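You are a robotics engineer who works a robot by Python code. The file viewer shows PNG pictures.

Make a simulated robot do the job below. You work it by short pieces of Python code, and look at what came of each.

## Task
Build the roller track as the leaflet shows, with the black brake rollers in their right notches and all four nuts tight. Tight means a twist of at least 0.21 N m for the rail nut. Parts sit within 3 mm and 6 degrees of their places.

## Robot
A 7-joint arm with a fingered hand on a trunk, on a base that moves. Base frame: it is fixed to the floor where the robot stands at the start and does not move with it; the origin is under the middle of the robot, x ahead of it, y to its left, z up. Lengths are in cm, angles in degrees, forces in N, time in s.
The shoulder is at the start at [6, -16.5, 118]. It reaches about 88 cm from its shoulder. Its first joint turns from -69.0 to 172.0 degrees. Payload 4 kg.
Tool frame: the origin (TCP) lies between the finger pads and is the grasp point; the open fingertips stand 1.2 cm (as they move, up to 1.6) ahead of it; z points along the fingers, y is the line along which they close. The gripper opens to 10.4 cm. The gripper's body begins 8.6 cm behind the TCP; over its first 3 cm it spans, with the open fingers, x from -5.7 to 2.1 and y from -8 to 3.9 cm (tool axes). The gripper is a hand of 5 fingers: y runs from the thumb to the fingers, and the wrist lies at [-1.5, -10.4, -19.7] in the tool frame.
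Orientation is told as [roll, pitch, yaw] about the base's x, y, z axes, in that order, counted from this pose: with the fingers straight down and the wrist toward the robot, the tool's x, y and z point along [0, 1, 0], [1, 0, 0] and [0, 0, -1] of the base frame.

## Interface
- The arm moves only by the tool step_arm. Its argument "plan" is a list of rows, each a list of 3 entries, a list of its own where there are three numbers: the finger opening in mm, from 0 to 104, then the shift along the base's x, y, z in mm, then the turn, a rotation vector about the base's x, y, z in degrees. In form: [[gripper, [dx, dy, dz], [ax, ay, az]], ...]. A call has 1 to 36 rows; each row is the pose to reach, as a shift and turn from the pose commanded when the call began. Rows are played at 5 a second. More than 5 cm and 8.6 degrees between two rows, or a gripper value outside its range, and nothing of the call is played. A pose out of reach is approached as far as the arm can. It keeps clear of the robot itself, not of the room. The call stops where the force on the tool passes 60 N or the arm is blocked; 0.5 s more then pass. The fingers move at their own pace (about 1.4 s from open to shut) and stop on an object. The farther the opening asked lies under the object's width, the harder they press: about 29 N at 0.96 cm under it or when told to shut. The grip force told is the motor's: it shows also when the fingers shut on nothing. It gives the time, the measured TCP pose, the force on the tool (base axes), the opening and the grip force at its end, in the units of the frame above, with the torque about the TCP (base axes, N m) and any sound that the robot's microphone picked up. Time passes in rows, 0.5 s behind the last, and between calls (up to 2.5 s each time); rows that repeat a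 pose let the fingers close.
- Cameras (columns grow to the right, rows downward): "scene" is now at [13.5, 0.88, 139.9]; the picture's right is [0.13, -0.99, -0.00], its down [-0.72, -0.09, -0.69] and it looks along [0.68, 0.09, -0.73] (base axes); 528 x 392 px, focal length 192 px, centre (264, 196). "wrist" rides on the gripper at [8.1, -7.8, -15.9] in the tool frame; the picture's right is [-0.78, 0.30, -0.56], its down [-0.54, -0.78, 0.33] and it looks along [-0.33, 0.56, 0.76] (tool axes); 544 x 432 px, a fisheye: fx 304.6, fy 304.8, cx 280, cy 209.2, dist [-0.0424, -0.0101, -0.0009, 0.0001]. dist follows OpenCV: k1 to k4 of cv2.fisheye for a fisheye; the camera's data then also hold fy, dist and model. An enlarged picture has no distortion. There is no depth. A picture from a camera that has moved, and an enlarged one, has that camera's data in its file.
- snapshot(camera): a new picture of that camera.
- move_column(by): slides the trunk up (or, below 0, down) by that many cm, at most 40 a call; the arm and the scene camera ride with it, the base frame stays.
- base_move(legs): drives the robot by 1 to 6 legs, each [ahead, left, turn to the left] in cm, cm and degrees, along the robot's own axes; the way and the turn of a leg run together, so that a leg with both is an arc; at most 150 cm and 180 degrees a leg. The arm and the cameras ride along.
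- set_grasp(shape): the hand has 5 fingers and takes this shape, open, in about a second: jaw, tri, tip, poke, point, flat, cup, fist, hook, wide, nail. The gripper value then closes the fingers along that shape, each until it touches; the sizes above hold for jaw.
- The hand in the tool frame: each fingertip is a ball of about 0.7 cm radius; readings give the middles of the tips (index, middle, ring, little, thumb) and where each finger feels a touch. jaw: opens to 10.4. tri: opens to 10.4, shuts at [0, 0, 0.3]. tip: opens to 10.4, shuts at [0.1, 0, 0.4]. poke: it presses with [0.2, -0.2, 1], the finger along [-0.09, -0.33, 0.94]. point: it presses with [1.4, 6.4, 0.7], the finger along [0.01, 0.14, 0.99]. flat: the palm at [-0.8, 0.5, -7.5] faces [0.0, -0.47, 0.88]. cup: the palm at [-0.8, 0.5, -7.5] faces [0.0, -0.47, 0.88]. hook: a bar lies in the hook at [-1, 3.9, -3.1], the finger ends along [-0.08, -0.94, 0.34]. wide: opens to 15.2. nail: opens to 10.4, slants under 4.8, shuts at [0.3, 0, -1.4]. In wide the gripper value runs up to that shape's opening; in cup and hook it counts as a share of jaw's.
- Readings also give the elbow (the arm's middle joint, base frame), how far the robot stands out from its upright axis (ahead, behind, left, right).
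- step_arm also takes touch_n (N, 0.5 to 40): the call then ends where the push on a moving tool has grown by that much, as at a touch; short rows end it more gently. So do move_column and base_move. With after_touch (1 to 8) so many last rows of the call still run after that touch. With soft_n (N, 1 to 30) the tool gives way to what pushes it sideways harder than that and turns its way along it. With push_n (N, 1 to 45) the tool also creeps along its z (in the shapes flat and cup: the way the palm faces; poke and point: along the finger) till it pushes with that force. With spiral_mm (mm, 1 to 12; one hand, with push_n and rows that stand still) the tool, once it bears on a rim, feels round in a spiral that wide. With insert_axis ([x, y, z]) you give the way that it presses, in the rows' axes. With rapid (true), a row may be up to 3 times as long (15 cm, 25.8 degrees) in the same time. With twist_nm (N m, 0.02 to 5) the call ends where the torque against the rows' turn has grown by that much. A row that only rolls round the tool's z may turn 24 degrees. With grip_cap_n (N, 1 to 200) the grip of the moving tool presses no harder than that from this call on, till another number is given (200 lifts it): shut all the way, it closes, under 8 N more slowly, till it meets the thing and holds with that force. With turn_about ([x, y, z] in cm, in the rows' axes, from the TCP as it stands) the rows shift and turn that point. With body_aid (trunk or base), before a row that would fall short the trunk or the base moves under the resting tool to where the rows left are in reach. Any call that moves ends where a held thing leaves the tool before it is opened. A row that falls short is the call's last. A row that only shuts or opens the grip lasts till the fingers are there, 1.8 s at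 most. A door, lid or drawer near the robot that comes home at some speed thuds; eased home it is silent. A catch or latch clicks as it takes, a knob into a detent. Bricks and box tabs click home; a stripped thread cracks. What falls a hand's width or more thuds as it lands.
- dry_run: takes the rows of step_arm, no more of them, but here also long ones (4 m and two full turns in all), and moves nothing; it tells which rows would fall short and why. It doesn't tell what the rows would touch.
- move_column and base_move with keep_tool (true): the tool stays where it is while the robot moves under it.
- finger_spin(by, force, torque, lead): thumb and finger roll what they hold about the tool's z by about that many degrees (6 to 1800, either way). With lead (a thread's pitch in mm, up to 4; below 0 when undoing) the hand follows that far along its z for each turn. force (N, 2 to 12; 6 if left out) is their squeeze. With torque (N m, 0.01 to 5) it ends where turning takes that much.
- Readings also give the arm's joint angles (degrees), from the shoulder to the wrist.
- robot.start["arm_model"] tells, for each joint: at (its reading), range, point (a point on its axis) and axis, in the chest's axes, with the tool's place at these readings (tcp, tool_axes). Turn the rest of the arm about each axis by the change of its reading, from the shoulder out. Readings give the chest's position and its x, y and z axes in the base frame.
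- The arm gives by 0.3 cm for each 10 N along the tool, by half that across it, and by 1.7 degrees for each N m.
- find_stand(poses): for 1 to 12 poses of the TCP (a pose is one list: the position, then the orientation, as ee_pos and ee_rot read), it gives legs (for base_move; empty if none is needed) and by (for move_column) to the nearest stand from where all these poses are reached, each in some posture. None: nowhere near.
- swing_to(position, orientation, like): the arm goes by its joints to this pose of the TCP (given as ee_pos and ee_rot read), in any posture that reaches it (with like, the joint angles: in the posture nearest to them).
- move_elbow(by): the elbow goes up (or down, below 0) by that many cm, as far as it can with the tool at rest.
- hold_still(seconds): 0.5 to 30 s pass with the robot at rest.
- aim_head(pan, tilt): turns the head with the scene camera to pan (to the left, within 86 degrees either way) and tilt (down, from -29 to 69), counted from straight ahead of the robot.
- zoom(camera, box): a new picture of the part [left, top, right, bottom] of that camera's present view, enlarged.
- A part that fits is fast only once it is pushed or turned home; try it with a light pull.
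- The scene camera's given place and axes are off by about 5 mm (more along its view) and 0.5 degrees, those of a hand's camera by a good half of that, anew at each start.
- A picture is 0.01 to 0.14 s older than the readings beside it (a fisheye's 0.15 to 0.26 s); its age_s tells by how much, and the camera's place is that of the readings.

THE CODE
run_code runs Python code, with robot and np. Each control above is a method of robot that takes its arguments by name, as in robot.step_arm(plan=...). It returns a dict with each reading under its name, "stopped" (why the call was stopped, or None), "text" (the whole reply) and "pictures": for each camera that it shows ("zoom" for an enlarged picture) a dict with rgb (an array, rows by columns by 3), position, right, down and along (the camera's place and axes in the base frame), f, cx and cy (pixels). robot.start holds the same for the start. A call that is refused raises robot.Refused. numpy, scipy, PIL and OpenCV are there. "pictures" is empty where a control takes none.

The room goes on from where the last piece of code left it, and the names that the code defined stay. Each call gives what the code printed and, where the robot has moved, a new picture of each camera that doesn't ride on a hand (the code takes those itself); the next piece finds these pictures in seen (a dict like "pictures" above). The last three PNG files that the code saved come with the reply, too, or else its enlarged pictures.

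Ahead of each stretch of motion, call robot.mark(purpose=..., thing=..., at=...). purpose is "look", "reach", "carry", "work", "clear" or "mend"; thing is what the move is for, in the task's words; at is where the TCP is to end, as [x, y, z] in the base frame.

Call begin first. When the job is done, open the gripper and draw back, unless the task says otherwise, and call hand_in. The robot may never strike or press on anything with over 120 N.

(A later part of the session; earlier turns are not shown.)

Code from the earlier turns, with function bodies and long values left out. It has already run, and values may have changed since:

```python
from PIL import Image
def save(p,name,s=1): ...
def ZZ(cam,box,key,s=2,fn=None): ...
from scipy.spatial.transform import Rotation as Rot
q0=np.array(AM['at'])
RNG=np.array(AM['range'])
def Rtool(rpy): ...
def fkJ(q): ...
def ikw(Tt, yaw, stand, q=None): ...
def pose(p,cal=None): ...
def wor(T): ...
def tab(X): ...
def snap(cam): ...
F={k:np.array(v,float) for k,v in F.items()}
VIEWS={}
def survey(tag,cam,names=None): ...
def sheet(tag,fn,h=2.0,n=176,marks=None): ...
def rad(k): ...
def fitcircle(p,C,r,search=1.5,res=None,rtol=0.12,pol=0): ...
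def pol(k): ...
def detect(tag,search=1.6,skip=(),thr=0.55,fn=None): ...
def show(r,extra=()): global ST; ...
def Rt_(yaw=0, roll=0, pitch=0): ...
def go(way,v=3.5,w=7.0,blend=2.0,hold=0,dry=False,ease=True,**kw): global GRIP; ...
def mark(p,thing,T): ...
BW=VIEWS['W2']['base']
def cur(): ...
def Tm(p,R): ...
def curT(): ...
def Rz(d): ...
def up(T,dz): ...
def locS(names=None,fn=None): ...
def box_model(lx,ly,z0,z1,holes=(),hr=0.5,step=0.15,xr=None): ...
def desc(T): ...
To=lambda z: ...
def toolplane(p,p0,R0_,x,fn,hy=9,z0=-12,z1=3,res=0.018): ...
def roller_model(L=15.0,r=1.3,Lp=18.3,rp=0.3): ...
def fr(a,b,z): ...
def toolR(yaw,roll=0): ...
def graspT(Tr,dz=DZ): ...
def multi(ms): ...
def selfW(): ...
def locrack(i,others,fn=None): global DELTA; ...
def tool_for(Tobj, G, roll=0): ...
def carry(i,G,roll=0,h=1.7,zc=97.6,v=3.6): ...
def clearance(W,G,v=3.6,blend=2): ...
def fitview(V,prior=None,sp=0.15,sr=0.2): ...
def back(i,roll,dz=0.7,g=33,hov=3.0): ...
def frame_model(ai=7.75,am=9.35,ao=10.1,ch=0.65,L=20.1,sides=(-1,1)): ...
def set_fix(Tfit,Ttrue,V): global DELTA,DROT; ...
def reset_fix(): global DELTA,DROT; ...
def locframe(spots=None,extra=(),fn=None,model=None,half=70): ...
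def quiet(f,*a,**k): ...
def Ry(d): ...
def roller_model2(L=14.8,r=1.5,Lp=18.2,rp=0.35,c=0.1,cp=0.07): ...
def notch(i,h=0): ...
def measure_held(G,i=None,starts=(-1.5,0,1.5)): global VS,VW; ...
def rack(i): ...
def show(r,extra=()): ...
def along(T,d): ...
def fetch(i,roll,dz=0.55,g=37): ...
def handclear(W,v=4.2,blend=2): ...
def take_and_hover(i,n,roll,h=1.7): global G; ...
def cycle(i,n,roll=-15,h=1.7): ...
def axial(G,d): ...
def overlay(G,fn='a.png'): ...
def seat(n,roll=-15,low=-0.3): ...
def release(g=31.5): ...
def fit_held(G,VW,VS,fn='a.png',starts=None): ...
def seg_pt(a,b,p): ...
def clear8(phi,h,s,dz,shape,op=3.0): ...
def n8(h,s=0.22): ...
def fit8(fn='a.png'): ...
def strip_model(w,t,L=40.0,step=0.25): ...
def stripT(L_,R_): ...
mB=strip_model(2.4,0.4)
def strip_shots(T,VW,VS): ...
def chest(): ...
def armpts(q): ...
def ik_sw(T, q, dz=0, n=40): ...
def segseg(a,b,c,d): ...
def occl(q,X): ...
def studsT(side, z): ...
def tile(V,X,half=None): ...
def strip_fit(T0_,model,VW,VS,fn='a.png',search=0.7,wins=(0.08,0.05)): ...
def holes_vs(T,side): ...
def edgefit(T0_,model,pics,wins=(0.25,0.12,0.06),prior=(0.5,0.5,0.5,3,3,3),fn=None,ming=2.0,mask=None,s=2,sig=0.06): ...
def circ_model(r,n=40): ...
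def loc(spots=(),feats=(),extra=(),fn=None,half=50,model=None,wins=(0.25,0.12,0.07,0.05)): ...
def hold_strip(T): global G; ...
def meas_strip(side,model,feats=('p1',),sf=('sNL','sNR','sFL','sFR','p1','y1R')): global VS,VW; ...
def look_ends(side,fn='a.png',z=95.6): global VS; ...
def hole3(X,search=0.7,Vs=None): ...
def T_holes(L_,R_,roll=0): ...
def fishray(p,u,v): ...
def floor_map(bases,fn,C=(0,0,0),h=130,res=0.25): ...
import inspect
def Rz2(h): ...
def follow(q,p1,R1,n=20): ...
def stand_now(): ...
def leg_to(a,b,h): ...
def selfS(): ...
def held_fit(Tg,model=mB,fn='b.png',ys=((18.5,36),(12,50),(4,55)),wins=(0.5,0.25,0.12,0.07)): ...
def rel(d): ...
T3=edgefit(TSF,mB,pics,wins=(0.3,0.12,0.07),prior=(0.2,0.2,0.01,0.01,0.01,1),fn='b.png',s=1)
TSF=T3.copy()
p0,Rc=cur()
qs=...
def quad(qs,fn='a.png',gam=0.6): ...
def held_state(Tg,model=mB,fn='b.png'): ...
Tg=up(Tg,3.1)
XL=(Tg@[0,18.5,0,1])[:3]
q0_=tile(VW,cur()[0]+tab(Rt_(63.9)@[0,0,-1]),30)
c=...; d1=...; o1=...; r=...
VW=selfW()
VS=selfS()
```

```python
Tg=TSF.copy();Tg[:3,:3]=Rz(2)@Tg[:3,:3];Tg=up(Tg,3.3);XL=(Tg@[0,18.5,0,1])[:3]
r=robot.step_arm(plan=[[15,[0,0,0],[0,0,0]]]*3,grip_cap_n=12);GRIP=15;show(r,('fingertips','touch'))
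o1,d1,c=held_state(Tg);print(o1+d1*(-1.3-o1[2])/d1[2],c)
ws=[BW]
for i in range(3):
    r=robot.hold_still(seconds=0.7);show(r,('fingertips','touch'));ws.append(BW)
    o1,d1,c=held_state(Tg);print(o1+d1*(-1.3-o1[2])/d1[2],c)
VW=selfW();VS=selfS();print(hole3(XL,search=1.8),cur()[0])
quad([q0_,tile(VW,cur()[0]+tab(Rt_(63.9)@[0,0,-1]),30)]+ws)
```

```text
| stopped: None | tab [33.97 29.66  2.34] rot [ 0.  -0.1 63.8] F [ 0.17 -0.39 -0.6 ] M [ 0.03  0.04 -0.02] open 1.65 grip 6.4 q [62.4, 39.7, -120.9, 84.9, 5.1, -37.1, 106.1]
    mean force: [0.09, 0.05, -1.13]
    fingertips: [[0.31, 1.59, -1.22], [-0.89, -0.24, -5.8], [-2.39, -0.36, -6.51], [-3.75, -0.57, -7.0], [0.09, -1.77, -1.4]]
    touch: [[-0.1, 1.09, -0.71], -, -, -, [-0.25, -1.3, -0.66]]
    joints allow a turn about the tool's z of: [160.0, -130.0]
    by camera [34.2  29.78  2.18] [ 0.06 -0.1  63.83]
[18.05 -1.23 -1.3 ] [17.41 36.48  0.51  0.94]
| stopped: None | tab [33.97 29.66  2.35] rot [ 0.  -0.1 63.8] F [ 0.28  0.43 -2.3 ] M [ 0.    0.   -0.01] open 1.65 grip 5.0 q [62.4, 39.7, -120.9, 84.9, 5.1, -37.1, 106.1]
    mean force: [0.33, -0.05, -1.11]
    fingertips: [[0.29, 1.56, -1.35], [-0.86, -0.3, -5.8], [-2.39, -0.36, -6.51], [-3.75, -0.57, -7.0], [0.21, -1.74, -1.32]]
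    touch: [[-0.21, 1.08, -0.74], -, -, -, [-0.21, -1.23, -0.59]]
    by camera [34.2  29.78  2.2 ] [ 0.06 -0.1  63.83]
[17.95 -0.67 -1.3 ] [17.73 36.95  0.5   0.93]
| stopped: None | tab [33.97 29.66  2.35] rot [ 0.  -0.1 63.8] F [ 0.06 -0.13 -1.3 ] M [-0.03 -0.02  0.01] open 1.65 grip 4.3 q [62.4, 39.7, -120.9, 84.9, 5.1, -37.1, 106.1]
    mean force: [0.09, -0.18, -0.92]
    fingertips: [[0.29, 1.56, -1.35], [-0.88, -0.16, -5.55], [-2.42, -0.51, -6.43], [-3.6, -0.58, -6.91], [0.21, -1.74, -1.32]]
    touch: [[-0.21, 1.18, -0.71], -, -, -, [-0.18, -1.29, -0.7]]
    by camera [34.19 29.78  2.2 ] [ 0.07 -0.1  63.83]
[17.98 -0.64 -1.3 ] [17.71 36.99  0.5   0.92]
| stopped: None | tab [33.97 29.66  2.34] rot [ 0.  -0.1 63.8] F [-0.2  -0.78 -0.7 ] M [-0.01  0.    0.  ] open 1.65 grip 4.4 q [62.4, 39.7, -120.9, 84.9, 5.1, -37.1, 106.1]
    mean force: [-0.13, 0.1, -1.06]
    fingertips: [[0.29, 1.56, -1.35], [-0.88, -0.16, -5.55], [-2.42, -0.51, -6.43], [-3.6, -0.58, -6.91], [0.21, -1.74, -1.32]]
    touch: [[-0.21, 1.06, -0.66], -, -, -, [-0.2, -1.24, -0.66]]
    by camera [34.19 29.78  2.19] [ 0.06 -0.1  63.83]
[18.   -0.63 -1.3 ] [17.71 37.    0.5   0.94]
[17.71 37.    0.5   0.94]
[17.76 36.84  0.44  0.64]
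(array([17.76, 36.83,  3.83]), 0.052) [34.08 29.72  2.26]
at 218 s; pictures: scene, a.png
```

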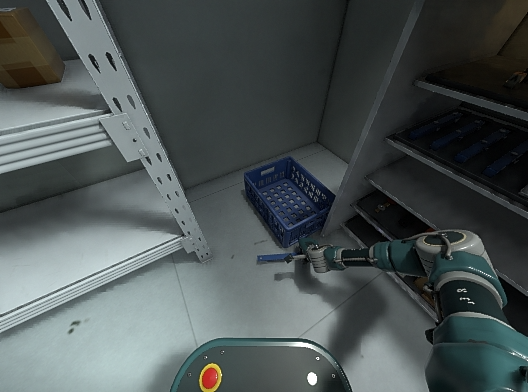

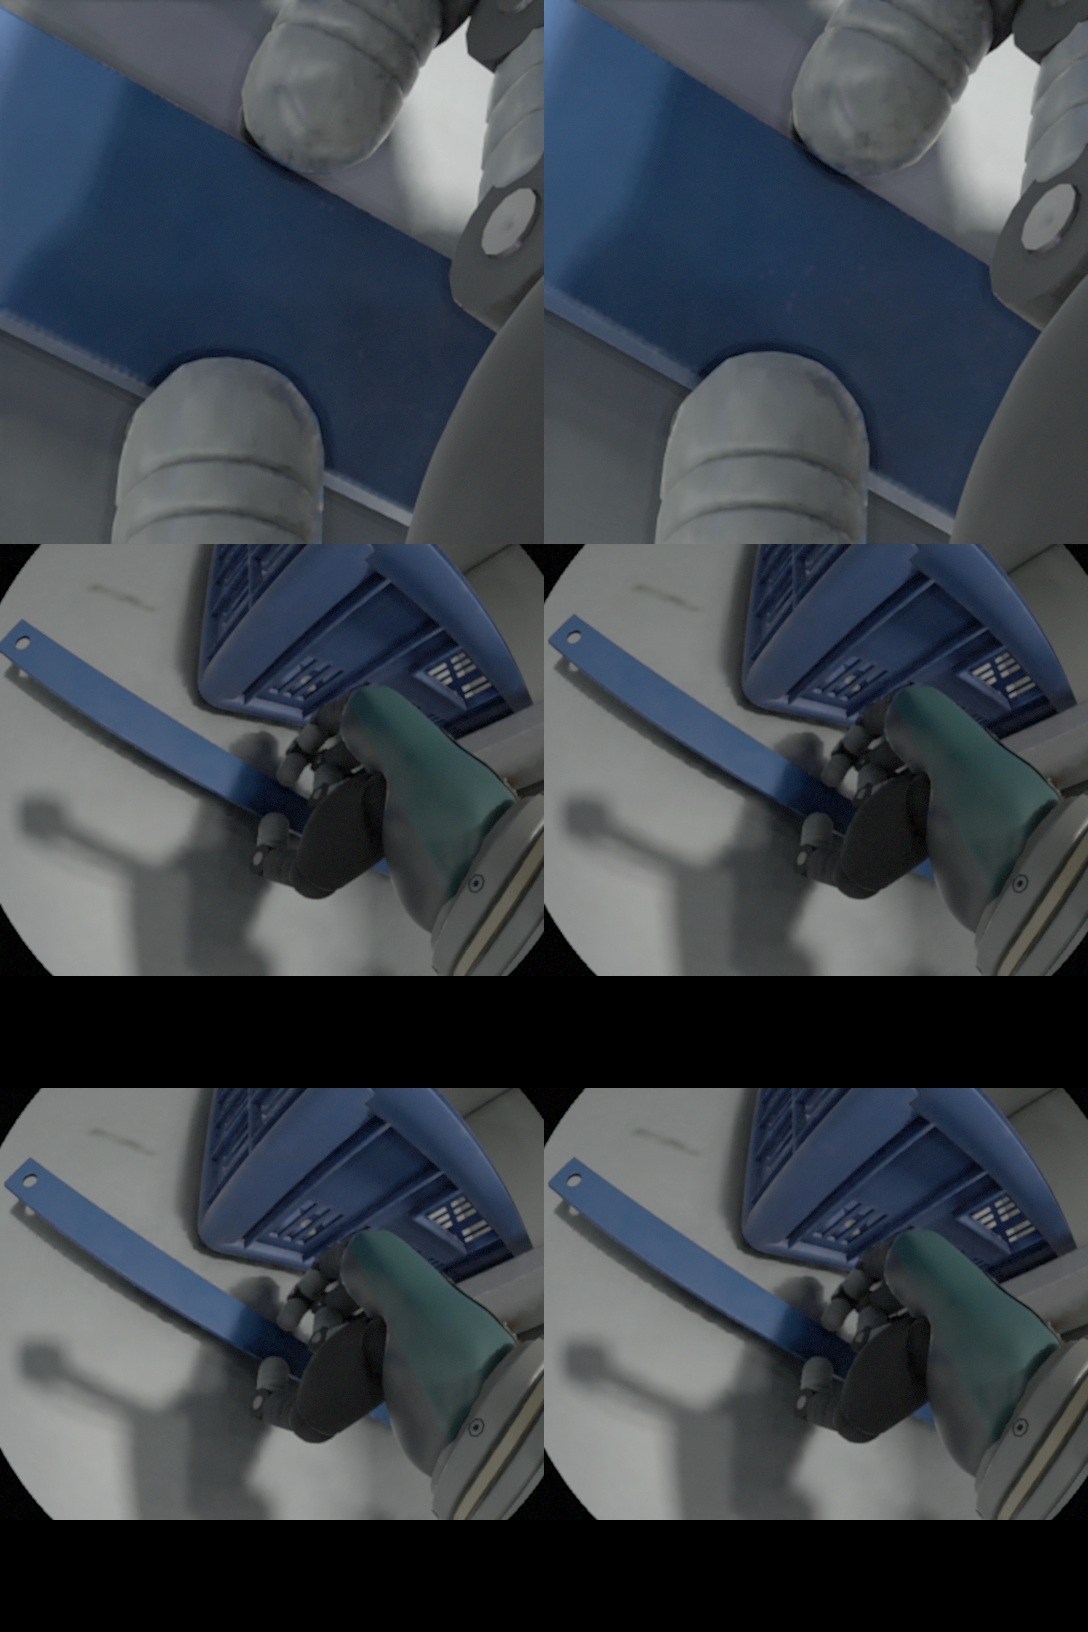

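```python
import time
TG={'near strip':([47.6,9.2,95],[0]),'near rail':([47.6,9.2,97],[0]),'far rail':([65.6,9.4,97],[0]),'y2':([74,-35.5,88],[0]),'y1':([70,1.2,88],[0]),
 'sNL':([47.4,27.7,96],None),'sNR':([47.8,-9.3,96],None),'sFL':([65.4,27.9,96],None),'sFR':([65.8,-9.1,96],None),
 'p1':([78.1,28,88],None),'p2':([77.5,-6,88],None),'p3':([68.9,-23,88],None),'p4':([69,-33,88],None),'n3':([69.2,-53,87],None)}
seeds=[np.array([99.3,11.1,-97.2,134.5,65.5,-104.9,131.3]),np.array(q0,float),np.array([70,30,-60,80,60,-80,90.])]
def reach(X,yaw,st):
    best=None
    for s in seeds:
        q,e,P=ikw(X,yaw,st,s);m=np.min(np.minimum(q-RNG[:,0],RNG[:,1]-q))
        if e<0.05 and(best is None or m>best[0]):best=(m,q,P)
        if best is not None and best[0]>8:break
    return best
t0=time.time()
for st in [(15,2,10,118),(15,2,10,126),(15,2,10,132),(13,4,15,126),(13,0,20,126),(16,6,0,126)]:
    out=[]
    for k,(X,ys) in TG.items():
        ok=[y for y in (ys or [-30,0,30,60,90]) if (lambda b:b is not None and b[0]>2)(reach(X,y,st))]
        out.append(f'{k}:{ok}')
    print(st,' '.join(out),round(time.time()-t0))
```

```text
(15, 2, 10, 118) near strip:[] near rail:[] far rail:[0] y2:[0] y1:[0] sNL:[-30, 0, 30, 60, 90] sNR:[90] sFL:[-30, 0, 30, 60, 90] sFR:[-30, 0, 30, 60, 90] p1:[-30, 0, 30, 60, 90] p2:[-30, 0, 30, 60, 90] p3:[-30, 0, 30, 60, 90] p4:[-30, 0, 30, 60, 90] n3:[-30, 0, 30, 60] 4
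(15, 2, 10, 126) near strip:[0] near rail:[0] far rail:[0] y2:[0] y1:[0] sNL:[-30, 0, 30, 60, 90] sNR:[90] sFL:[-30, 0, 30, 60, 90] sFR:[-30, 0, 30, 60, 90] p1:[0, 30, 60] p2:[-30, 0, 30, 60, 90] p3:[-30, 0, 30, 60, 90] p4:[-30, 0, 30, 60, 90] n3:[-30, 0, 30] 7
(15, 2, 10, 132) near strip:[0] near rail:[0] far rail:[0] y2:[0] y1:[0] sNL:[-30, 0, 30, 60, 90] sNR:[60, 90] sFL:[-30, 0, 30, 60, 90] sFR:[-30, 0, 30, 60, 90] p1:[0, 30, 60] p2:[-30, 0, 30, 60, 90] p3:[-30, 0, 30, 60, 90] p4:[-30, 0, 30, 60, 90] n3:[-30, 0, 30] 11
(13, 4, 15, 126) near strip:[0] near rail:[] far rail:[0] y2:[0] y1:[0] sNL:[-30, 0, 30, 60, 90] sNR:[90] sFL:[-30, 0, 30, 60, 90] sFR:[-30, 0, 30, 60, 90] p1:[-30, 0, 30, 60, 90] p2:[-30, 0, 30, 60, 90] p3:[-30, 0, 30, 60, 90] p4:[-30, 0, 30, 60, 90] n3:[-30, 0, 30] 15
(13, 0, 20, 126) near strip:[0] near rail:[0] far rail:[0] y2:[0] y1:[0] sNL:[-30, 0, 30, 60, 90] sNR:[90] sFL:[-30, 0, 30, 60, 90] sFR:[-30, 0, 30, 60, 90] p1:[-30, 0, 30, 60] p2:[-30, 0, 30, 60, 90] p3:[-30, 0, 30, 60, 90] p4:[-30, 0, 30, 60, 90] n3:[-30, 0, 30] 20
(16, 6, 0, 126) near strip:[0] near rail:[0] far rail:[0] y2:[0] y1:[0] sNL:[0, 30, 60, 90] sNR:[60, 90] sFL:[-30, 0, 30, 60, 90] sFR:[-30, 0, 30, 60, 90] p1:[0, 30, 60] p2:[-30, 0, 30, 60, 90] p3:[-30, 0, 30, 60, 90] p4:[-30, 0, 30, 60, 90] n3:[-30, 0, 30] 25
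at 218 s; pictures: none, as the robot has not moved
```

```python
def swivels(X,R_tab,st,q,rng=1.2,n=24):
    a,b,h,z=st;Rh=Rz2(h);c=np.array([a,b,z]);p=Rh.T@(np.array(X)-c);R=Rh.T@R_tab;q=np.array(q,float)
    def solve(q):
        for it in range(30):
            pp,RR,J,P=fkJ(q);e=np.r_[p-pp,20*Rot.from_matrix(R@RR.T).as_rotvec()]
            if np.linalg.norm(e)<0.01:break
            dq=J.T@np.linalg.solve(J@J.T+0.3*np.eye(6),e);m=np.abs(dq).max()
            q=q+np.degrees(dq*min(1,0.2/m))
        return q,J,P,np.linalg.norm(e)
    q,J,P,e=solve(q);out=[]
    if e>0.05:return out
    for sg in(1,-1):
        qq=q.copy();nv0=None
        for i in range(n):
            qq,J,P,e=solve(qq);out.append((np.min(np.minimum(qq-RNG[:,0],RNG[:,1]-qq)),qq.copy(),c+P@Rh.T))
            nv=np.linalg.svd(J)[2][-1]
            if nv0 is None:nv=nv*sg*np.sign(nv[0])
            elif nv@nv0<0:nv=-nv
            nv0=nv;qq=qq+np.degrees(nv*rng/n)
    return out
for st in [(14.9,-3.8,10,118),(13,-2,20,118),(13,-2,20,122),(13,-2,20,126),(15,0,12,120),(15,0,12,124),(12,-4,28,120),(15,-2,16,120),(17,-2,10,120)]:
    a,b,h,z=st;cam=np.array([a,b,z])+Rz2(h)@[13.3,0.3,22]
    o=swivels([47.6,9.2,95],Rtool([0,0,0]),st,seeds[0]);ok=[x for x in o if x[0]>1.5]
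    def oc(P,X):return min(segseg(cam,np.array(X),P[3],P[5]),segseg(cam,np.array(X),P[1],P[3]))
    ok.sort(key=lambda x:x[2][3][2]);b1=reach([78.1,28,88],30,st)
    print(st,'p1',None if b1 is None else round(b1[0]),[(round(x[2][3][2]-z),round(x[0]),round(oc(x[2],[47.8,-9.3,96]),1),round(oc(x[2],[47.4,27.7,96]),1)) for x in ok[::4]])
```

```text
(14.9, -3.8, 10, 118) p1 14 [(-2, 2, np.float64(6.7), np.float64(6.5)), (2, 8, np.float64(7.2), np.float64(6.5)), (4, 11, np.float64(7.4), np.float64(6.5)), (8, 11, np.float64(7.7), np.float64(6.5)), (12, 11, np.float64(7.9), np.float64(6.5)), (15, 11, np.float64(8.0), np.float64(6.5)), (19, 11, np.float64(8.0), np.float64(6.5)), (21, 11, np.float64(8.0), np.float64(6.5))]
(13, -2, 20, 118) p1 32 [(-2, 2, np.float64(6.8), np.float64(8.3)), (2, 5, np.float64(7.1), np.float64(8.3)), (4, 5, np.float64(7.3), np.float64(8.3)), (8, 5, np.float64(7.5), np.float64(8.3)), (12, 5, np.float64(7.7), np.float64(8.3)), (15, 5, np.float64(7.8), np.float64(8.3)), (18, 5, np.float64(7.8), np.float64(8.3)), (21, 5, np.float64(7.9), np.float64(8.3))]
(13, -2, 20, 122) p1 30 [(-6, 2, np.float64(6.2), np.float64(9.2)), (-3, 6, np.float64(6.7), np.float64(9.2)), (1, 6, np.float64(7.1), np.float64(9.2)), (3, 6, np.float64(7.4), np.float64(9.2)), (7, 6, np.float64(7.7), np.float64(9.2)), (10, 6, np.float64(8.0), np.float64(9.2)), (13, 6, np.float64(8.2), np.float64(9.2)), (16, 6, np.float64(8.4), np.float64(9.2)), (19, 6, np.float64(8.6), np.float64(9.2))]
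(13, -2, 20, 126) p1 28 [(-11, 2, np.float64(5.4), np.float64(10.0)), (-7, 6, np.float64(6.1), np.float64(10.0)), (-4, 9, np.float64(6.7), np.float64(10.0)), (-1, 9, np.float64(7.2), np.float64(10.0)), (2, 9, np.float64(7.6), np.float64(10.0)), (5, 9, np.float64(8.0), np.float64(10.0)), (8, 9, np.float64(8.4), np.float64(10.0)), (11, 9, np.float64(8.8), np.float64(10.0)), (14, 9, np.float64(9.1), np.float64(10.0)), (16, 6, np.float64(9.0), np.float64(9.8))]
(15, 0, 12, 120) p1 25 [(-4, 2, np.float64(5.7), np.float64(8.8)), (0, 4, np.float64(6.1), np.float64(8.8)), (2, 4, np.float64(6.4), np.float64(8.8)), (6, 4, np.float64(6.7), np.float64(8.8)), (10, 4, np.float64(6.9), np.float64(8.8)), (13, 4, np.float64(7.0), np.float64(8.8)), (17, 4, np.float64(7.2), np.float64(8.8)), (19, 4, np.float64(7.2), np.float64(8.8))]
(15, 0, 12, 124) p1 23 [(-9, 2, np.float64(5.0), np.float64(9.8)), (-5, 6, np.float64(5.6), np.float64(9.8)), (-2, 6, np.float64(6.2), np.float64(9.8)), (1, 6, np.float64(6.5), np.float64(9.8)), (4, 6, np.float64(6.9), np.float64(9.8)), (8, 6, np.float64(7.3), np.float64(9.8)), (11, 6, np.float64(7.6), np.float64(9.8)), (14, 6, np.float64(7.9), np.float64(9.7)), (17, 6, np.float64(8.1), np.float64(9.6))]
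(12, -4, 28, 120) p1 39 [(-3, 2, np.float64(7.5), np.float64(8.7)), (0, 5, np.float64(7.9), np.float64(8.7)), (2, 5, np.float64(8.1), np.float64(8.7)), (6, 5, np.float64(8.4), np.float64(8.7)), (9, 5, np.float64(8.6), np.float64(8.7)), (12, 5, np.float64(8.8), np.float64(8.7)), (16, 5, np.float64(9.0), np.float64(8.7)), (19, 5, np.float64(9.1), np.float64(8.7))]
(15, -2, 16, 120) p1 27 [(-3, 2, np.float64(6.7), np.float64(8.3)), (0, 6, np.float64(7.0), np.float64(8.3)), (3, 6, np.float64(7.3), np.float64(8.3)), (7, 6, np.float64(7.5), np.float64(8.3)), (11, 6, np.float64(7.7), np.float64(8.3)), (14, 6, np.float64(7.9), np.float64(8.3)), (17, 6, np.float64(8.0), np.float64(8.3)), (20, 6, np.float64(8.0), np.float64(8.3))]
(17, -2, 10, 120) p1 20 [(-3, 2, np.float64(6.6), np.float64(7.9)), (1, 7, np.float64(7.0), np.float64(7.9)), (4, 7, np.float64(7.2), np.float64(7.9)), (8, 7, np.float64(7.5), np.float64(7.9)), (12, 7, np.float64(7.6), np.float64(7.9)), (15, 7, np.float64(7.7), np.float64(7.9)), (18, 7, np.float64(7.8), np.float64(7.8)), (21, 7, np.float64(7.7), np.float64(7.6))]
at 218 s; pictures: none, as the robot has not moved
```

```python
p0,Rc=cur();mark('mend','blue strip: up from the floor into the carrying posture',[14,26,34.5])
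way=[(p0+[-0.3,-0.6,3],None,15,1.0),(p0+[-5,-5,13],Rt_(58),15,2.2),([14,26,34.5],Rt_(36),15,2.4)]
go(way,dry=True,w=2.5,blend=4)
r=go(way,w=2.5,blend=4,hold=2);print(r['fingertips'],tab(r['elbow']),r['chest position'])
save({'rgb':255*(BW['rgb']/255.)**0.6},'w.png',2)
```

```text
23 every row is in reach
fingertips at the last pose, as now bent (base frame): [[3.9, 30.8, 35.8], [4.0, 28.7, 40.1], [5.2, 27.6, 40.9], [6.1, 26.9, 41.4], [2.2, 27.9, 35.9]]
| stopped: None | tab [13.95 25.96 34.56] rot [ 0.1  0.5 36.3] F [-0.54 -0.   -1.2 ] M [ 0.02  0.   -0.01] open 1.65 grip 4.7 q [95.6, 23.0, -105.7, 135.8, 58.7, -104.0, 136.1]
    mean force: [-0.49, -0.51, -1.05]
    touch: [[-0.1, 1.12, -0.72], -, -, -, [-0.22, -1.31, -0.71]]
    joints allow a turn about the tool's z of: [40.0, -90.0]
    by camera [13.99 26.04 34.53] [-0.1   0.47 36.28]
[[0.29, 1.56, -1.35], [-0.88, -0.16, -5.55], [-2.42, -0.51, -6.43], [-3.6, -0.58, -6.91], [0.21, -1.74, -1.32]] [37.18 12.39 61.74] [-3.39, -7.8, 59.26]
at 223 s; pictures: scene, w.png
```

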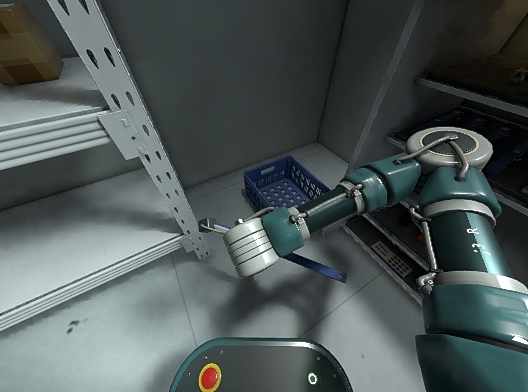

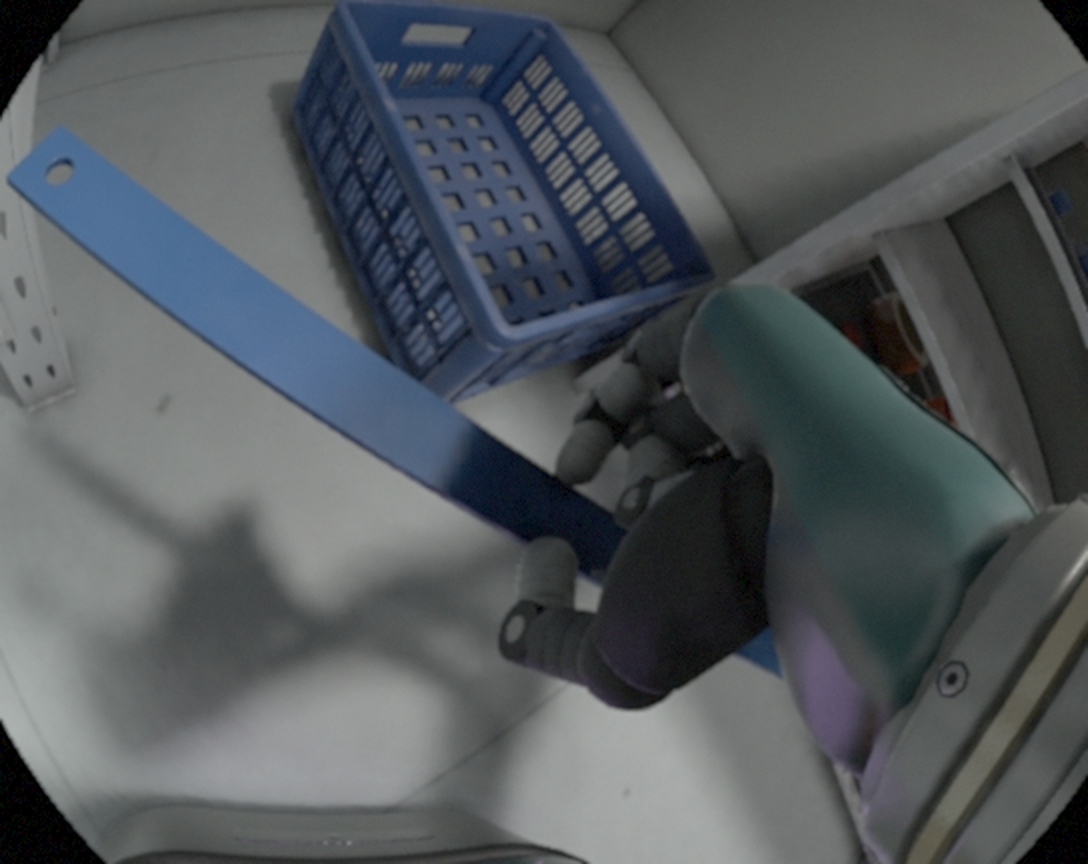

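```python
print(ST['stands out']);s_=stand_now();T=curT()
o=swivels(T[:3,3],T[:3,:3],(s_[0],s_[1],s_[2],ST['chest position'][2]),ST['joint angles']);o.sort(key=lambda x:x[2][3][2])
for x in o[::3]:print(round(x[0]),x[1].round(0),x[2][3].round(1))
z=ZZ('scene',[330,0,528,147],'fl3',2,'a.png')
```

```text
[44.4, 24.0, 24.0, 35.3]
-14 [  59.   25.  -74.  136.   34. -129.  109.] [35.1  8.6 43.7]
-11 [  64.   26.  -78.  136.   38. -126.  113.] [35.9  9.  45.8]
-8 [  68.   26.  -82.  136.   42. -123.  117.] [36.6  9.5 48. ]
-5 [  73.   27.  -86.  136.   45. -120.  121.] [37.2 10.  50.3]
-2 [  78.   27.  -90.  136.   49. -117.  124.] [37.5 10.5 52.7]
2 [  82.   27.  -95.  136.   52. -113.  127.] [37.7 11.  55.1]
5 [  87.   26.  -99.  136.   54. -110.  130.] [37.6 11.4 57.6]
8 [  92.   26. -103.  136.   57. -106.  133.] [37.3 11.8 60.2]
8 [  96.   25. -106.  136.   58. -103.  135.] [37.  12.1 61.9]
8 [ 101.   23. -110.  136.   60.  -99.  138.] [36.3 12.4 64.5]
8 [ 105.   21. -115.  136.   62.  -94.  140.] [35.4 12.8 67.1]
8 [ 110.   19. -119.  136.   64.  -90.  143.] [34.1 13.1 69.7]
8 [ 115.   17. -122.  136.   66.  -85.  145.] [32.7 13.3 72.2]
8 [ 119.   14. -126.  136.   67.  -80.  147.] [30.9 13.5 74.6]
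8 [ 123.   10. -130.  136.   69.  -75.  149.] [28.8 13.6 76.8]
8 [ 127.    7. -133.  136.   70.  -69.  151.] [26.5 13.7 78.9]
at 223 s; pictures: a.png
```

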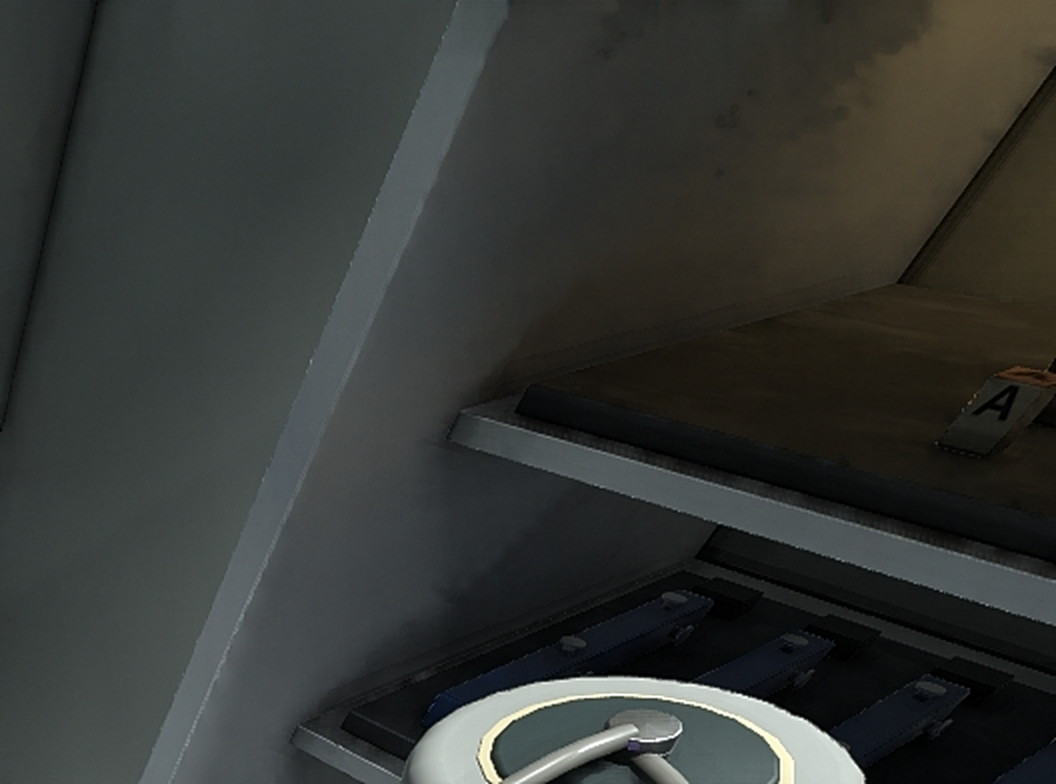

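```python
mark('mend','blue strip: up to table height',[14,26,98.5])
r=show(robot.move_elbow(by=11),('stands','fingertips'));print(tab(r['elbow']))
save({'rgb':255*(BW['rgb']/255.)**0.6},'w.png',2)
```

```text
| stopped: None | tab [13.96 25.97 34.53] rot [ 0.   0.2 36.2] F [ 0.45 -1.04 -1.7 ] M [ 0.03 -0.    0.01] open 1.65 grip 4.8 q [115.1, 14.6, -122.3, 135.8, 66.3, -84.9, 146.2]
    fingertips: [[0.29, 1.56, -1.35], [-0.88, -0.16, -5.55], [-2.42, -0.51, -6.43], [-3.6, -0.58, -6.91], [0.21, -1.74, -1.32]]
    touch: [[-0.03, 1.09, -0.7], -, -, -, [-0.17, -1.34, -0.69]]
    stands out: [43.9, 24.0, 24.0, 31.4]
    by camera [14.01 26.04 34.5 ] [-0.06  0.37 36.24]
[32.44 13.74 72.46]
at 224 s; pictures: scene, w.png
```

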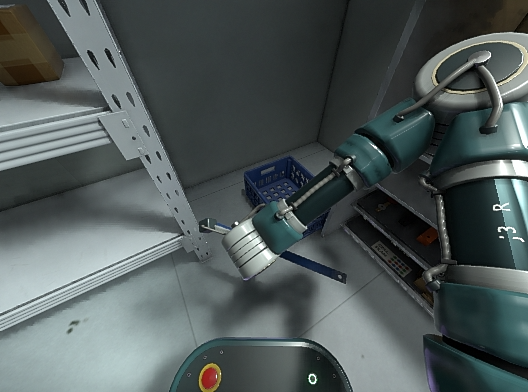

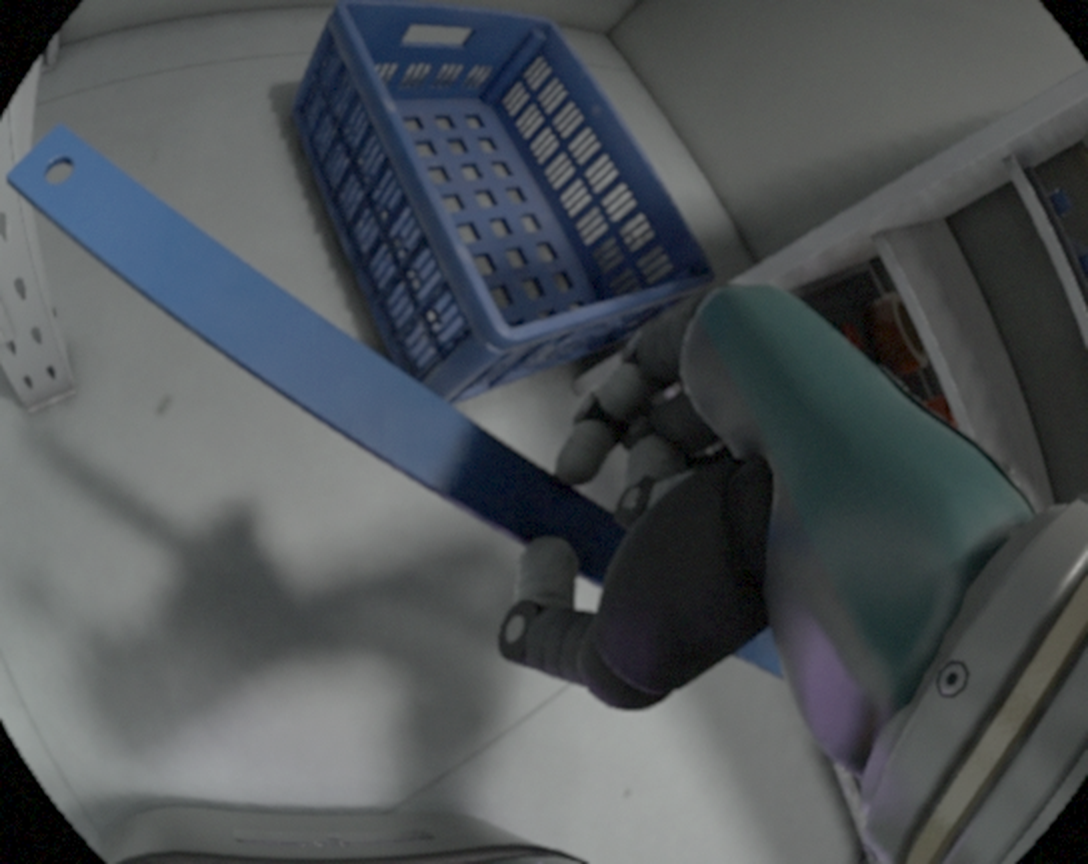

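```python
r=show(robot.move_column(by=40),('chest p',))
if not r['stopped'] and r['finger_force']>2:
    r=show(robot.move_column(by=24.5),('chest p','fingertips'))
save({'rgb':255*(BW['rgb']/255.)**0.6},'w.png',2);print(stand_now(),leg_to(12,-4,25))
```

```text
| stopped: None | tab [14.13 26.05 74.48] rot [-0.1  0.3 36.3] F [ 0.84 -0.33 -0.7 ] M [0.01 0.01 0.01] open 1.65 grip 4.4 q [115.0, 14.4, -122.6, 135.7, 66.2, -84.6, 146.4]
    touch: [[-0.11, 1.04, -0.71], -, -, -, [-0.24, -1.28, -0.69]]
    chest position: [-3.34, -7.69, 99.63]
    by camera [14.02 26.   74.42] [-0.04  0.36 36.2 ]
| stopped: None | tab [14.18 26.   98.93] rot [ 0.   0.4 36.3] F [ 0.61 -0.35  0.3 ] M [ 0.06 -0.   -0.02] open 1.65 grip 4.5 q [115.5, 14.5, -122.3, 136.0, 66.7, -84.6, 146.3]
    fingertips: [[0.29, 1.56, -1.35], [-0.88, -0.16, -5.55], [-2.42, -0.51, -6.43], [-3.6, -0.58, -6.91], [0.21, -1.74, -1.32]]
    touch: [[-0.08, 1.08, -0.72], -, -, -, [-0.17, -1.23, -0.65]]
    chest position: [-3.41, -7.7, 123.77]
    by camera [14.13 25.93 98.86] [-0.03  0.42 36.29]
[-6.6  -5.81 60.1 ] [15.2, -11.4, -35.1]
at 233 s; pictures: scene, w.png
```

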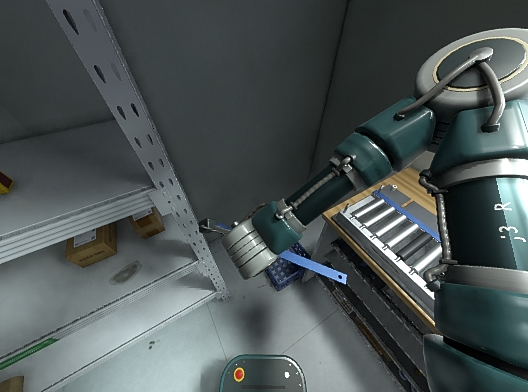

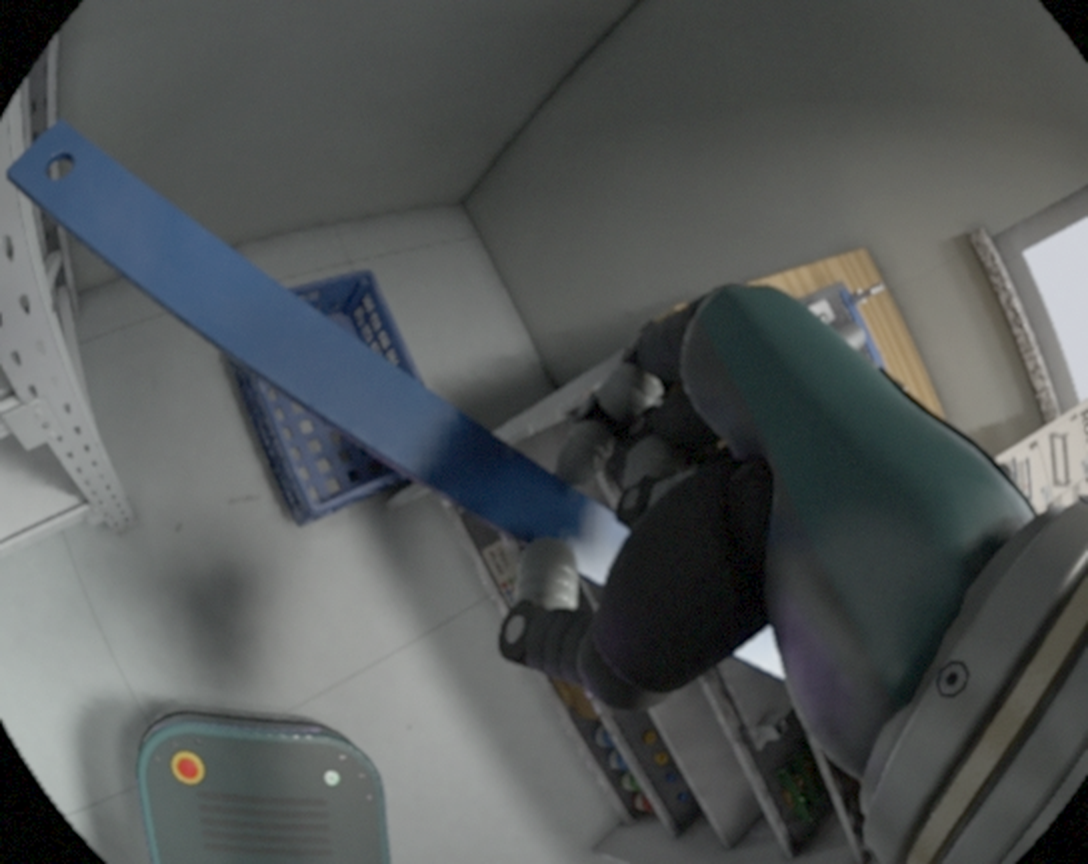

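```python
mark('carry','second blue strip to the near studs',[47.4,10.2,98.9])
r=show(robot.base_move(legs=[leg_to(12,-4,25)]),('chest p','fingertips'));print(stand_now())
r=show(robot.aim_head(pan=-12,tilt=52))
save({'rgb':255*(BW['rgb']/255.)**0.8},'w.png',2);s=snap('scene');save(s,'s.png',2)
```

```text
| stopped: None | tab [47.69 10.27 98.98] rot [-0.1  0.5  1.1] F [ 0.54 -1.08 -1.7 ] M [0.01 0.04 0.02] open 1.65 grip 4.6 q [115.5, 14.2, -122.0, 136.0, 67.1, -84.8, 146.4]
    fingertips: [[0.29, 1.56, -1.35], [-0.88, -0.16, -5.55], [-2.42, -0.51, -6.43], [-3.6, -0.58, -6.91], [0.21, -1.74, -1.32]]
    touch: [[-0.1, 1.05, -0.71], -, -, -, [-0.21, -1.23, -0.6]]
    chest position: [13.76, 0.79, 123.65]
    by camera [47.58 10.09 98.99] [-0.03  0.52  0.96]
[12.42 -3.84 24.5 ]
| stopped: None | tab [47.59 10.11 98.91] rot [-0.1  0.4  1.1] F [ 0.17  0.15 -1.  ] M [-0.01  0.02  0.  ] open 1.65 grip 4.9 q [115.5, 14.5, -122.2, 136.0, 66.8, -84.6, 146.2]
    touch: [[-0.05, 1.05, -0.69], -, -, -, [-0.13, -1.28, -0.71]]
    by camera [47.61 10.31 99.03] [-0.04  0.43  1.1 ]
at 236 s; pictures: scene, w.png, s.png
```

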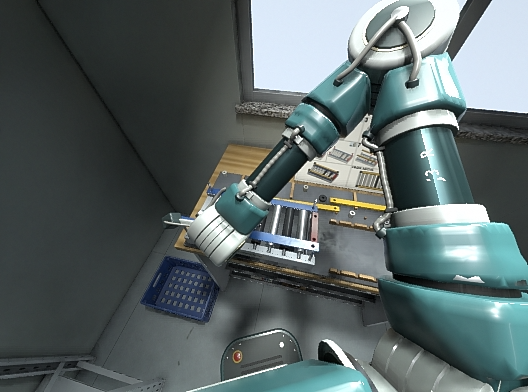

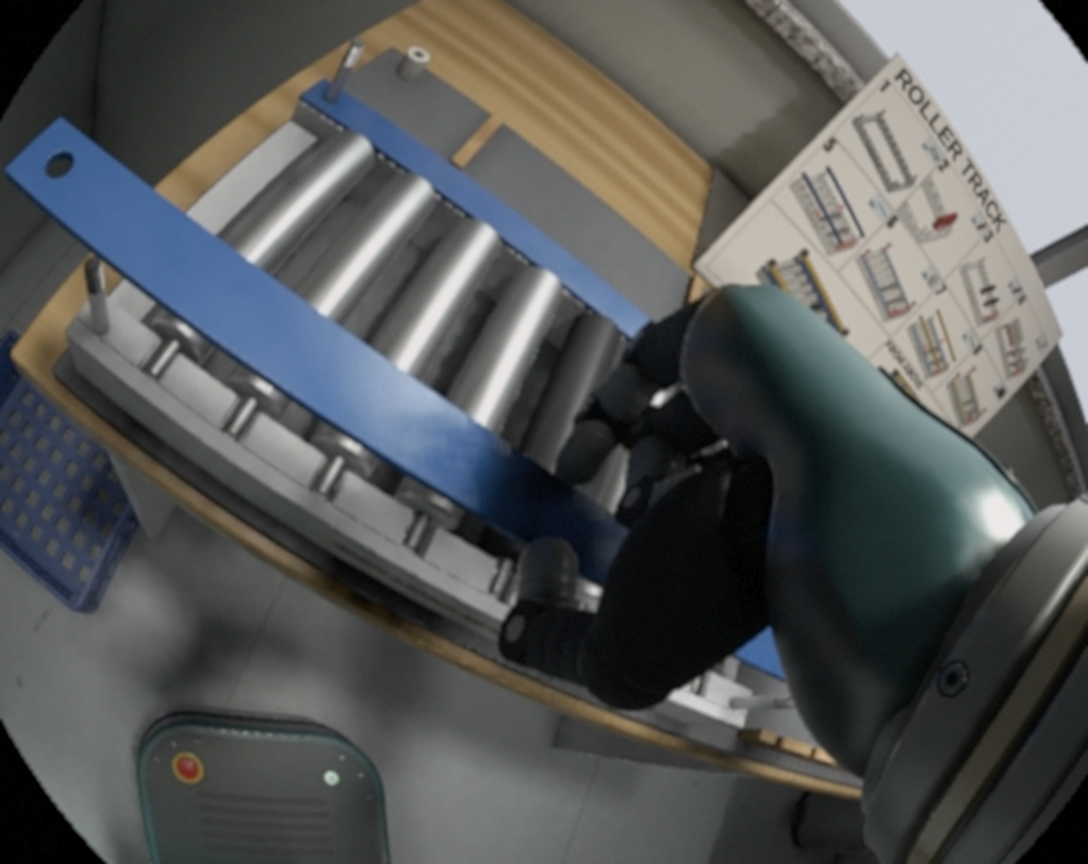

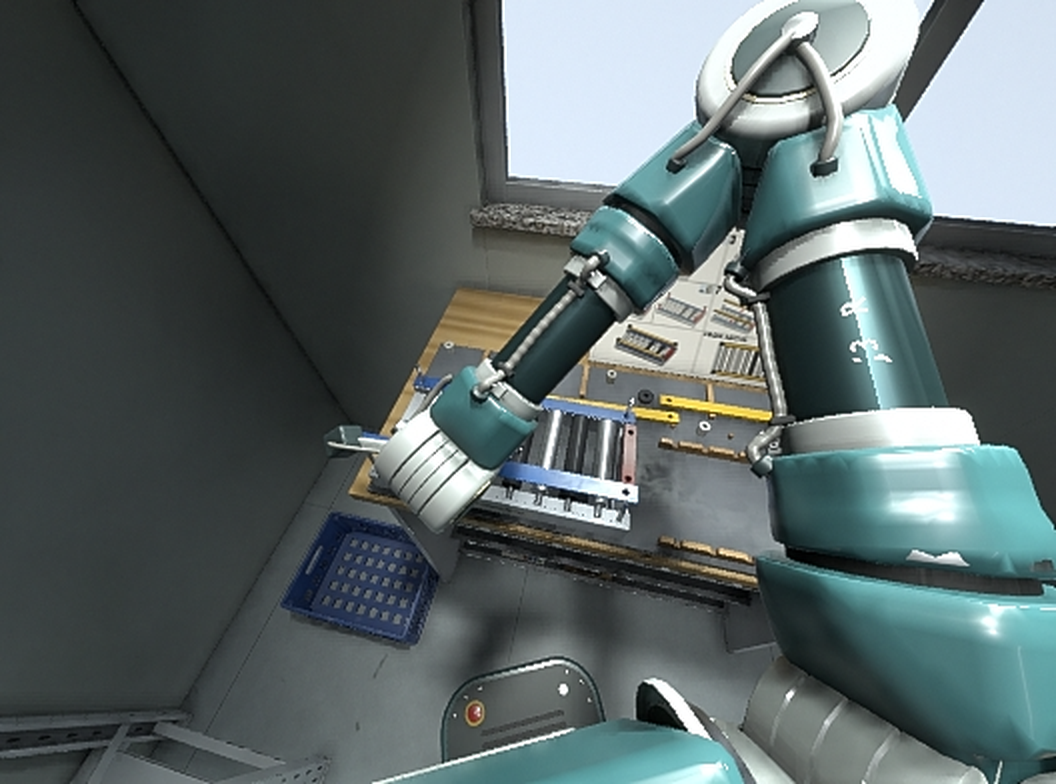

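```python
print(sorted(F.keys()));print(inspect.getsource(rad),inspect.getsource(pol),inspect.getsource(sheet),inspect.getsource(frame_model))
survey('R1s','scene',['sFR','sNR','p1','p2','p3','y1R','y2L','n0']);mk=detect('R1s',1.2,fn='a.png')
for k in mk:print('S',k,mk[k][:2]-F[k][:2],mk[k][2:])
survey('R1w','wrist',['sFL','sNL','p1','sNR']);mk=detect('R1w',1.2,fn='b.png')
for k in mk:print('W',k,mk[k][:2]-F[k][:2],mk[k][2:])
```

```text
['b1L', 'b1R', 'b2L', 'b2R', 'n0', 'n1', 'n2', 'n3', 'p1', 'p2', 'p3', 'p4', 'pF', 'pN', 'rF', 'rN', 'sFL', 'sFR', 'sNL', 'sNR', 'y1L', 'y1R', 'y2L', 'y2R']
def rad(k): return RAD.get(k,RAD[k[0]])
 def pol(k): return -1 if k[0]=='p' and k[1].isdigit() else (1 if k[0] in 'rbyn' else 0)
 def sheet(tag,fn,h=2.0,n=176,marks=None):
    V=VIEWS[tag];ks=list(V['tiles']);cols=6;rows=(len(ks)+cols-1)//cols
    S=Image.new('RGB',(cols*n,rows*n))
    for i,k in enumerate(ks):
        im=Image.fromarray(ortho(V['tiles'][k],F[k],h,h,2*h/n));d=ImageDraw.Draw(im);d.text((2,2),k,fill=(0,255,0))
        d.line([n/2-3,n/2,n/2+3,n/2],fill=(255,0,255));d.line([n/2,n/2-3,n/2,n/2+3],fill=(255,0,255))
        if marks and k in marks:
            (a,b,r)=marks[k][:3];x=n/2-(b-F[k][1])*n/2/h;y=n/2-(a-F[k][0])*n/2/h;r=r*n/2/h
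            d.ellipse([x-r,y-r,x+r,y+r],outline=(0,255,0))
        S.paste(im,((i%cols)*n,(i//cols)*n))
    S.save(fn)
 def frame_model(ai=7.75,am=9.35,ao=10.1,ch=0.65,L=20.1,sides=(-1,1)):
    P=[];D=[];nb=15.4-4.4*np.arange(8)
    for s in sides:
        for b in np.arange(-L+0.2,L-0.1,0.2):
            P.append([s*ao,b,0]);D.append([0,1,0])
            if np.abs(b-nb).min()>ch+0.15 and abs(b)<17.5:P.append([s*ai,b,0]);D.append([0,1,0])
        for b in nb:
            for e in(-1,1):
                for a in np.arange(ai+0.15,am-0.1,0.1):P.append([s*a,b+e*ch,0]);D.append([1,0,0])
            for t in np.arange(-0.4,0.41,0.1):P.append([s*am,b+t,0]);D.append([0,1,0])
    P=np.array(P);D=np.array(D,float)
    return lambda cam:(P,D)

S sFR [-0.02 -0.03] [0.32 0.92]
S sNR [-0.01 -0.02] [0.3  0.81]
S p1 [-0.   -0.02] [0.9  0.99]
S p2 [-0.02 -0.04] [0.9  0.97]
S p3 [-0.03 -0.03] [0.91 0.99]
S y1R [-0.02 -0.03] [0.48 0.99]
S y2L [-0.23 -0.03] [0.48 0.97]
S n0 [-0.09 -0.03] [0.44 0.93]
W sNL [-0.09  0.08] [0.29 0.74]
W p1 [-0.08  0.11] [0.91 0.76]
at 236 s; pictures: a.png, b.png
```

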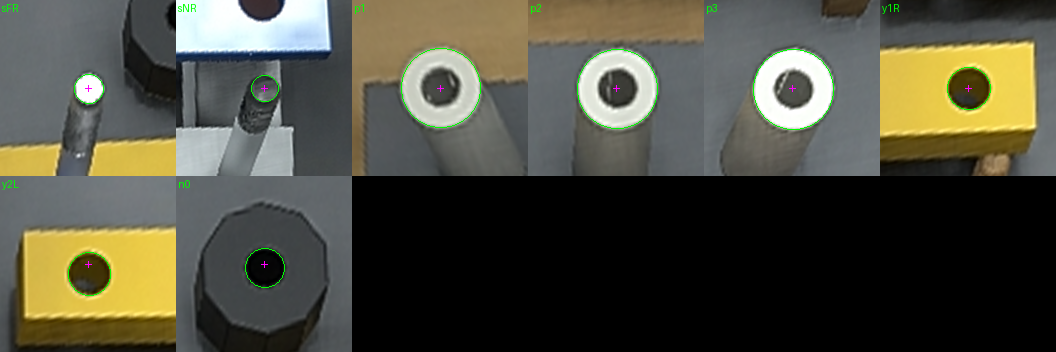

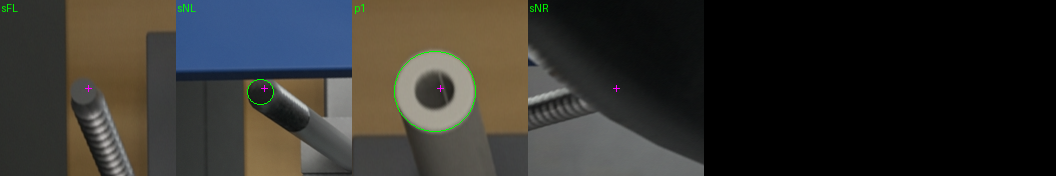

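```python
VIEWS.pop('R1s');VIEWS.pop('R1w');F['y2L'][0]-=0.21;F['n0'][0]-=0.07
def Rx(d):return Rot.from_euler('x',d,degrees=True).as_matrix()
def meas_near(Tg,model=mB,fn='a.png',search=0.7,verbose=True):
    global VW,VS
    VW=loc([[48.5,22,90.85],[48.5,12,90.85]],('p1',),fn='b.png',half=45,model=frame_model(sides=(-1,)));VS=locS(['sFR','p1','p2','p3','y1R'])
    T1,T2=strip_fit(Tg,model,VW,VS,fn=fn,search=search);holes_vs(T1,'N');holes_vs(T2,'N');return T1,T2
T=curT();Tg=Tm((T@[-0.61,-0.1,-1.0,1])[:3],Rz(2.0)@Rx(4.0))
T1,T2=meas_near(Tg,search=1.0);hold_strip(T1);hold_strip(T2)
```

```text
edgefit x [-0.13 -0.03 -0.09 -0.01 -0.1   0.07] sd [0.01 0.02 0.03 0.09 0.05 0.04] inl 277 / 334
hand shift [0.13 0.03 0.09] rot [-0.06  0.07 -0.07] tcp [47.73 10.24 99.06]
scene fix [ 0.02  0.01 -0.01 -0.   -0.    0.02] {'sFR': 0.0, 'p1': 0.0, 'p2': 0.01, 'p3': 0.01, 'y1R': 0.01}
wrist 18.5 [46.75 28.09  0.51  0.82]
scene 18.5 [45.85 28.92  0.39  0.32]
scene -18.5 [48.37 -8.75  0.5   0.94]
by holes [47.57  9.7  99.96  3.86 -0.03  2.45] res 0.13
edgefit x [0.01 0.   0.   0.08 3.58 0.02] sd [0.01 0.02 0.03 0.14 0.51 0.08] inl 325 / 495
by edges [47.58  9.7  99.97  3.96  3.54  2.71]
  hole L [-0.64  0.45  5.58]
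  hole R [0.57 0.58 3.09]
  hole L [-0.64  0.45  5.61]
  hole R [0.59 0.58 3.07]
in hand [-0.54 -0.18 -0.9 ] [ 3.91 -0.55  1.42]
in hand [-0.53 -0.17 -0.91] [4.   3.02 1.68]
at 236 s; pictures: b.png, a.png
```

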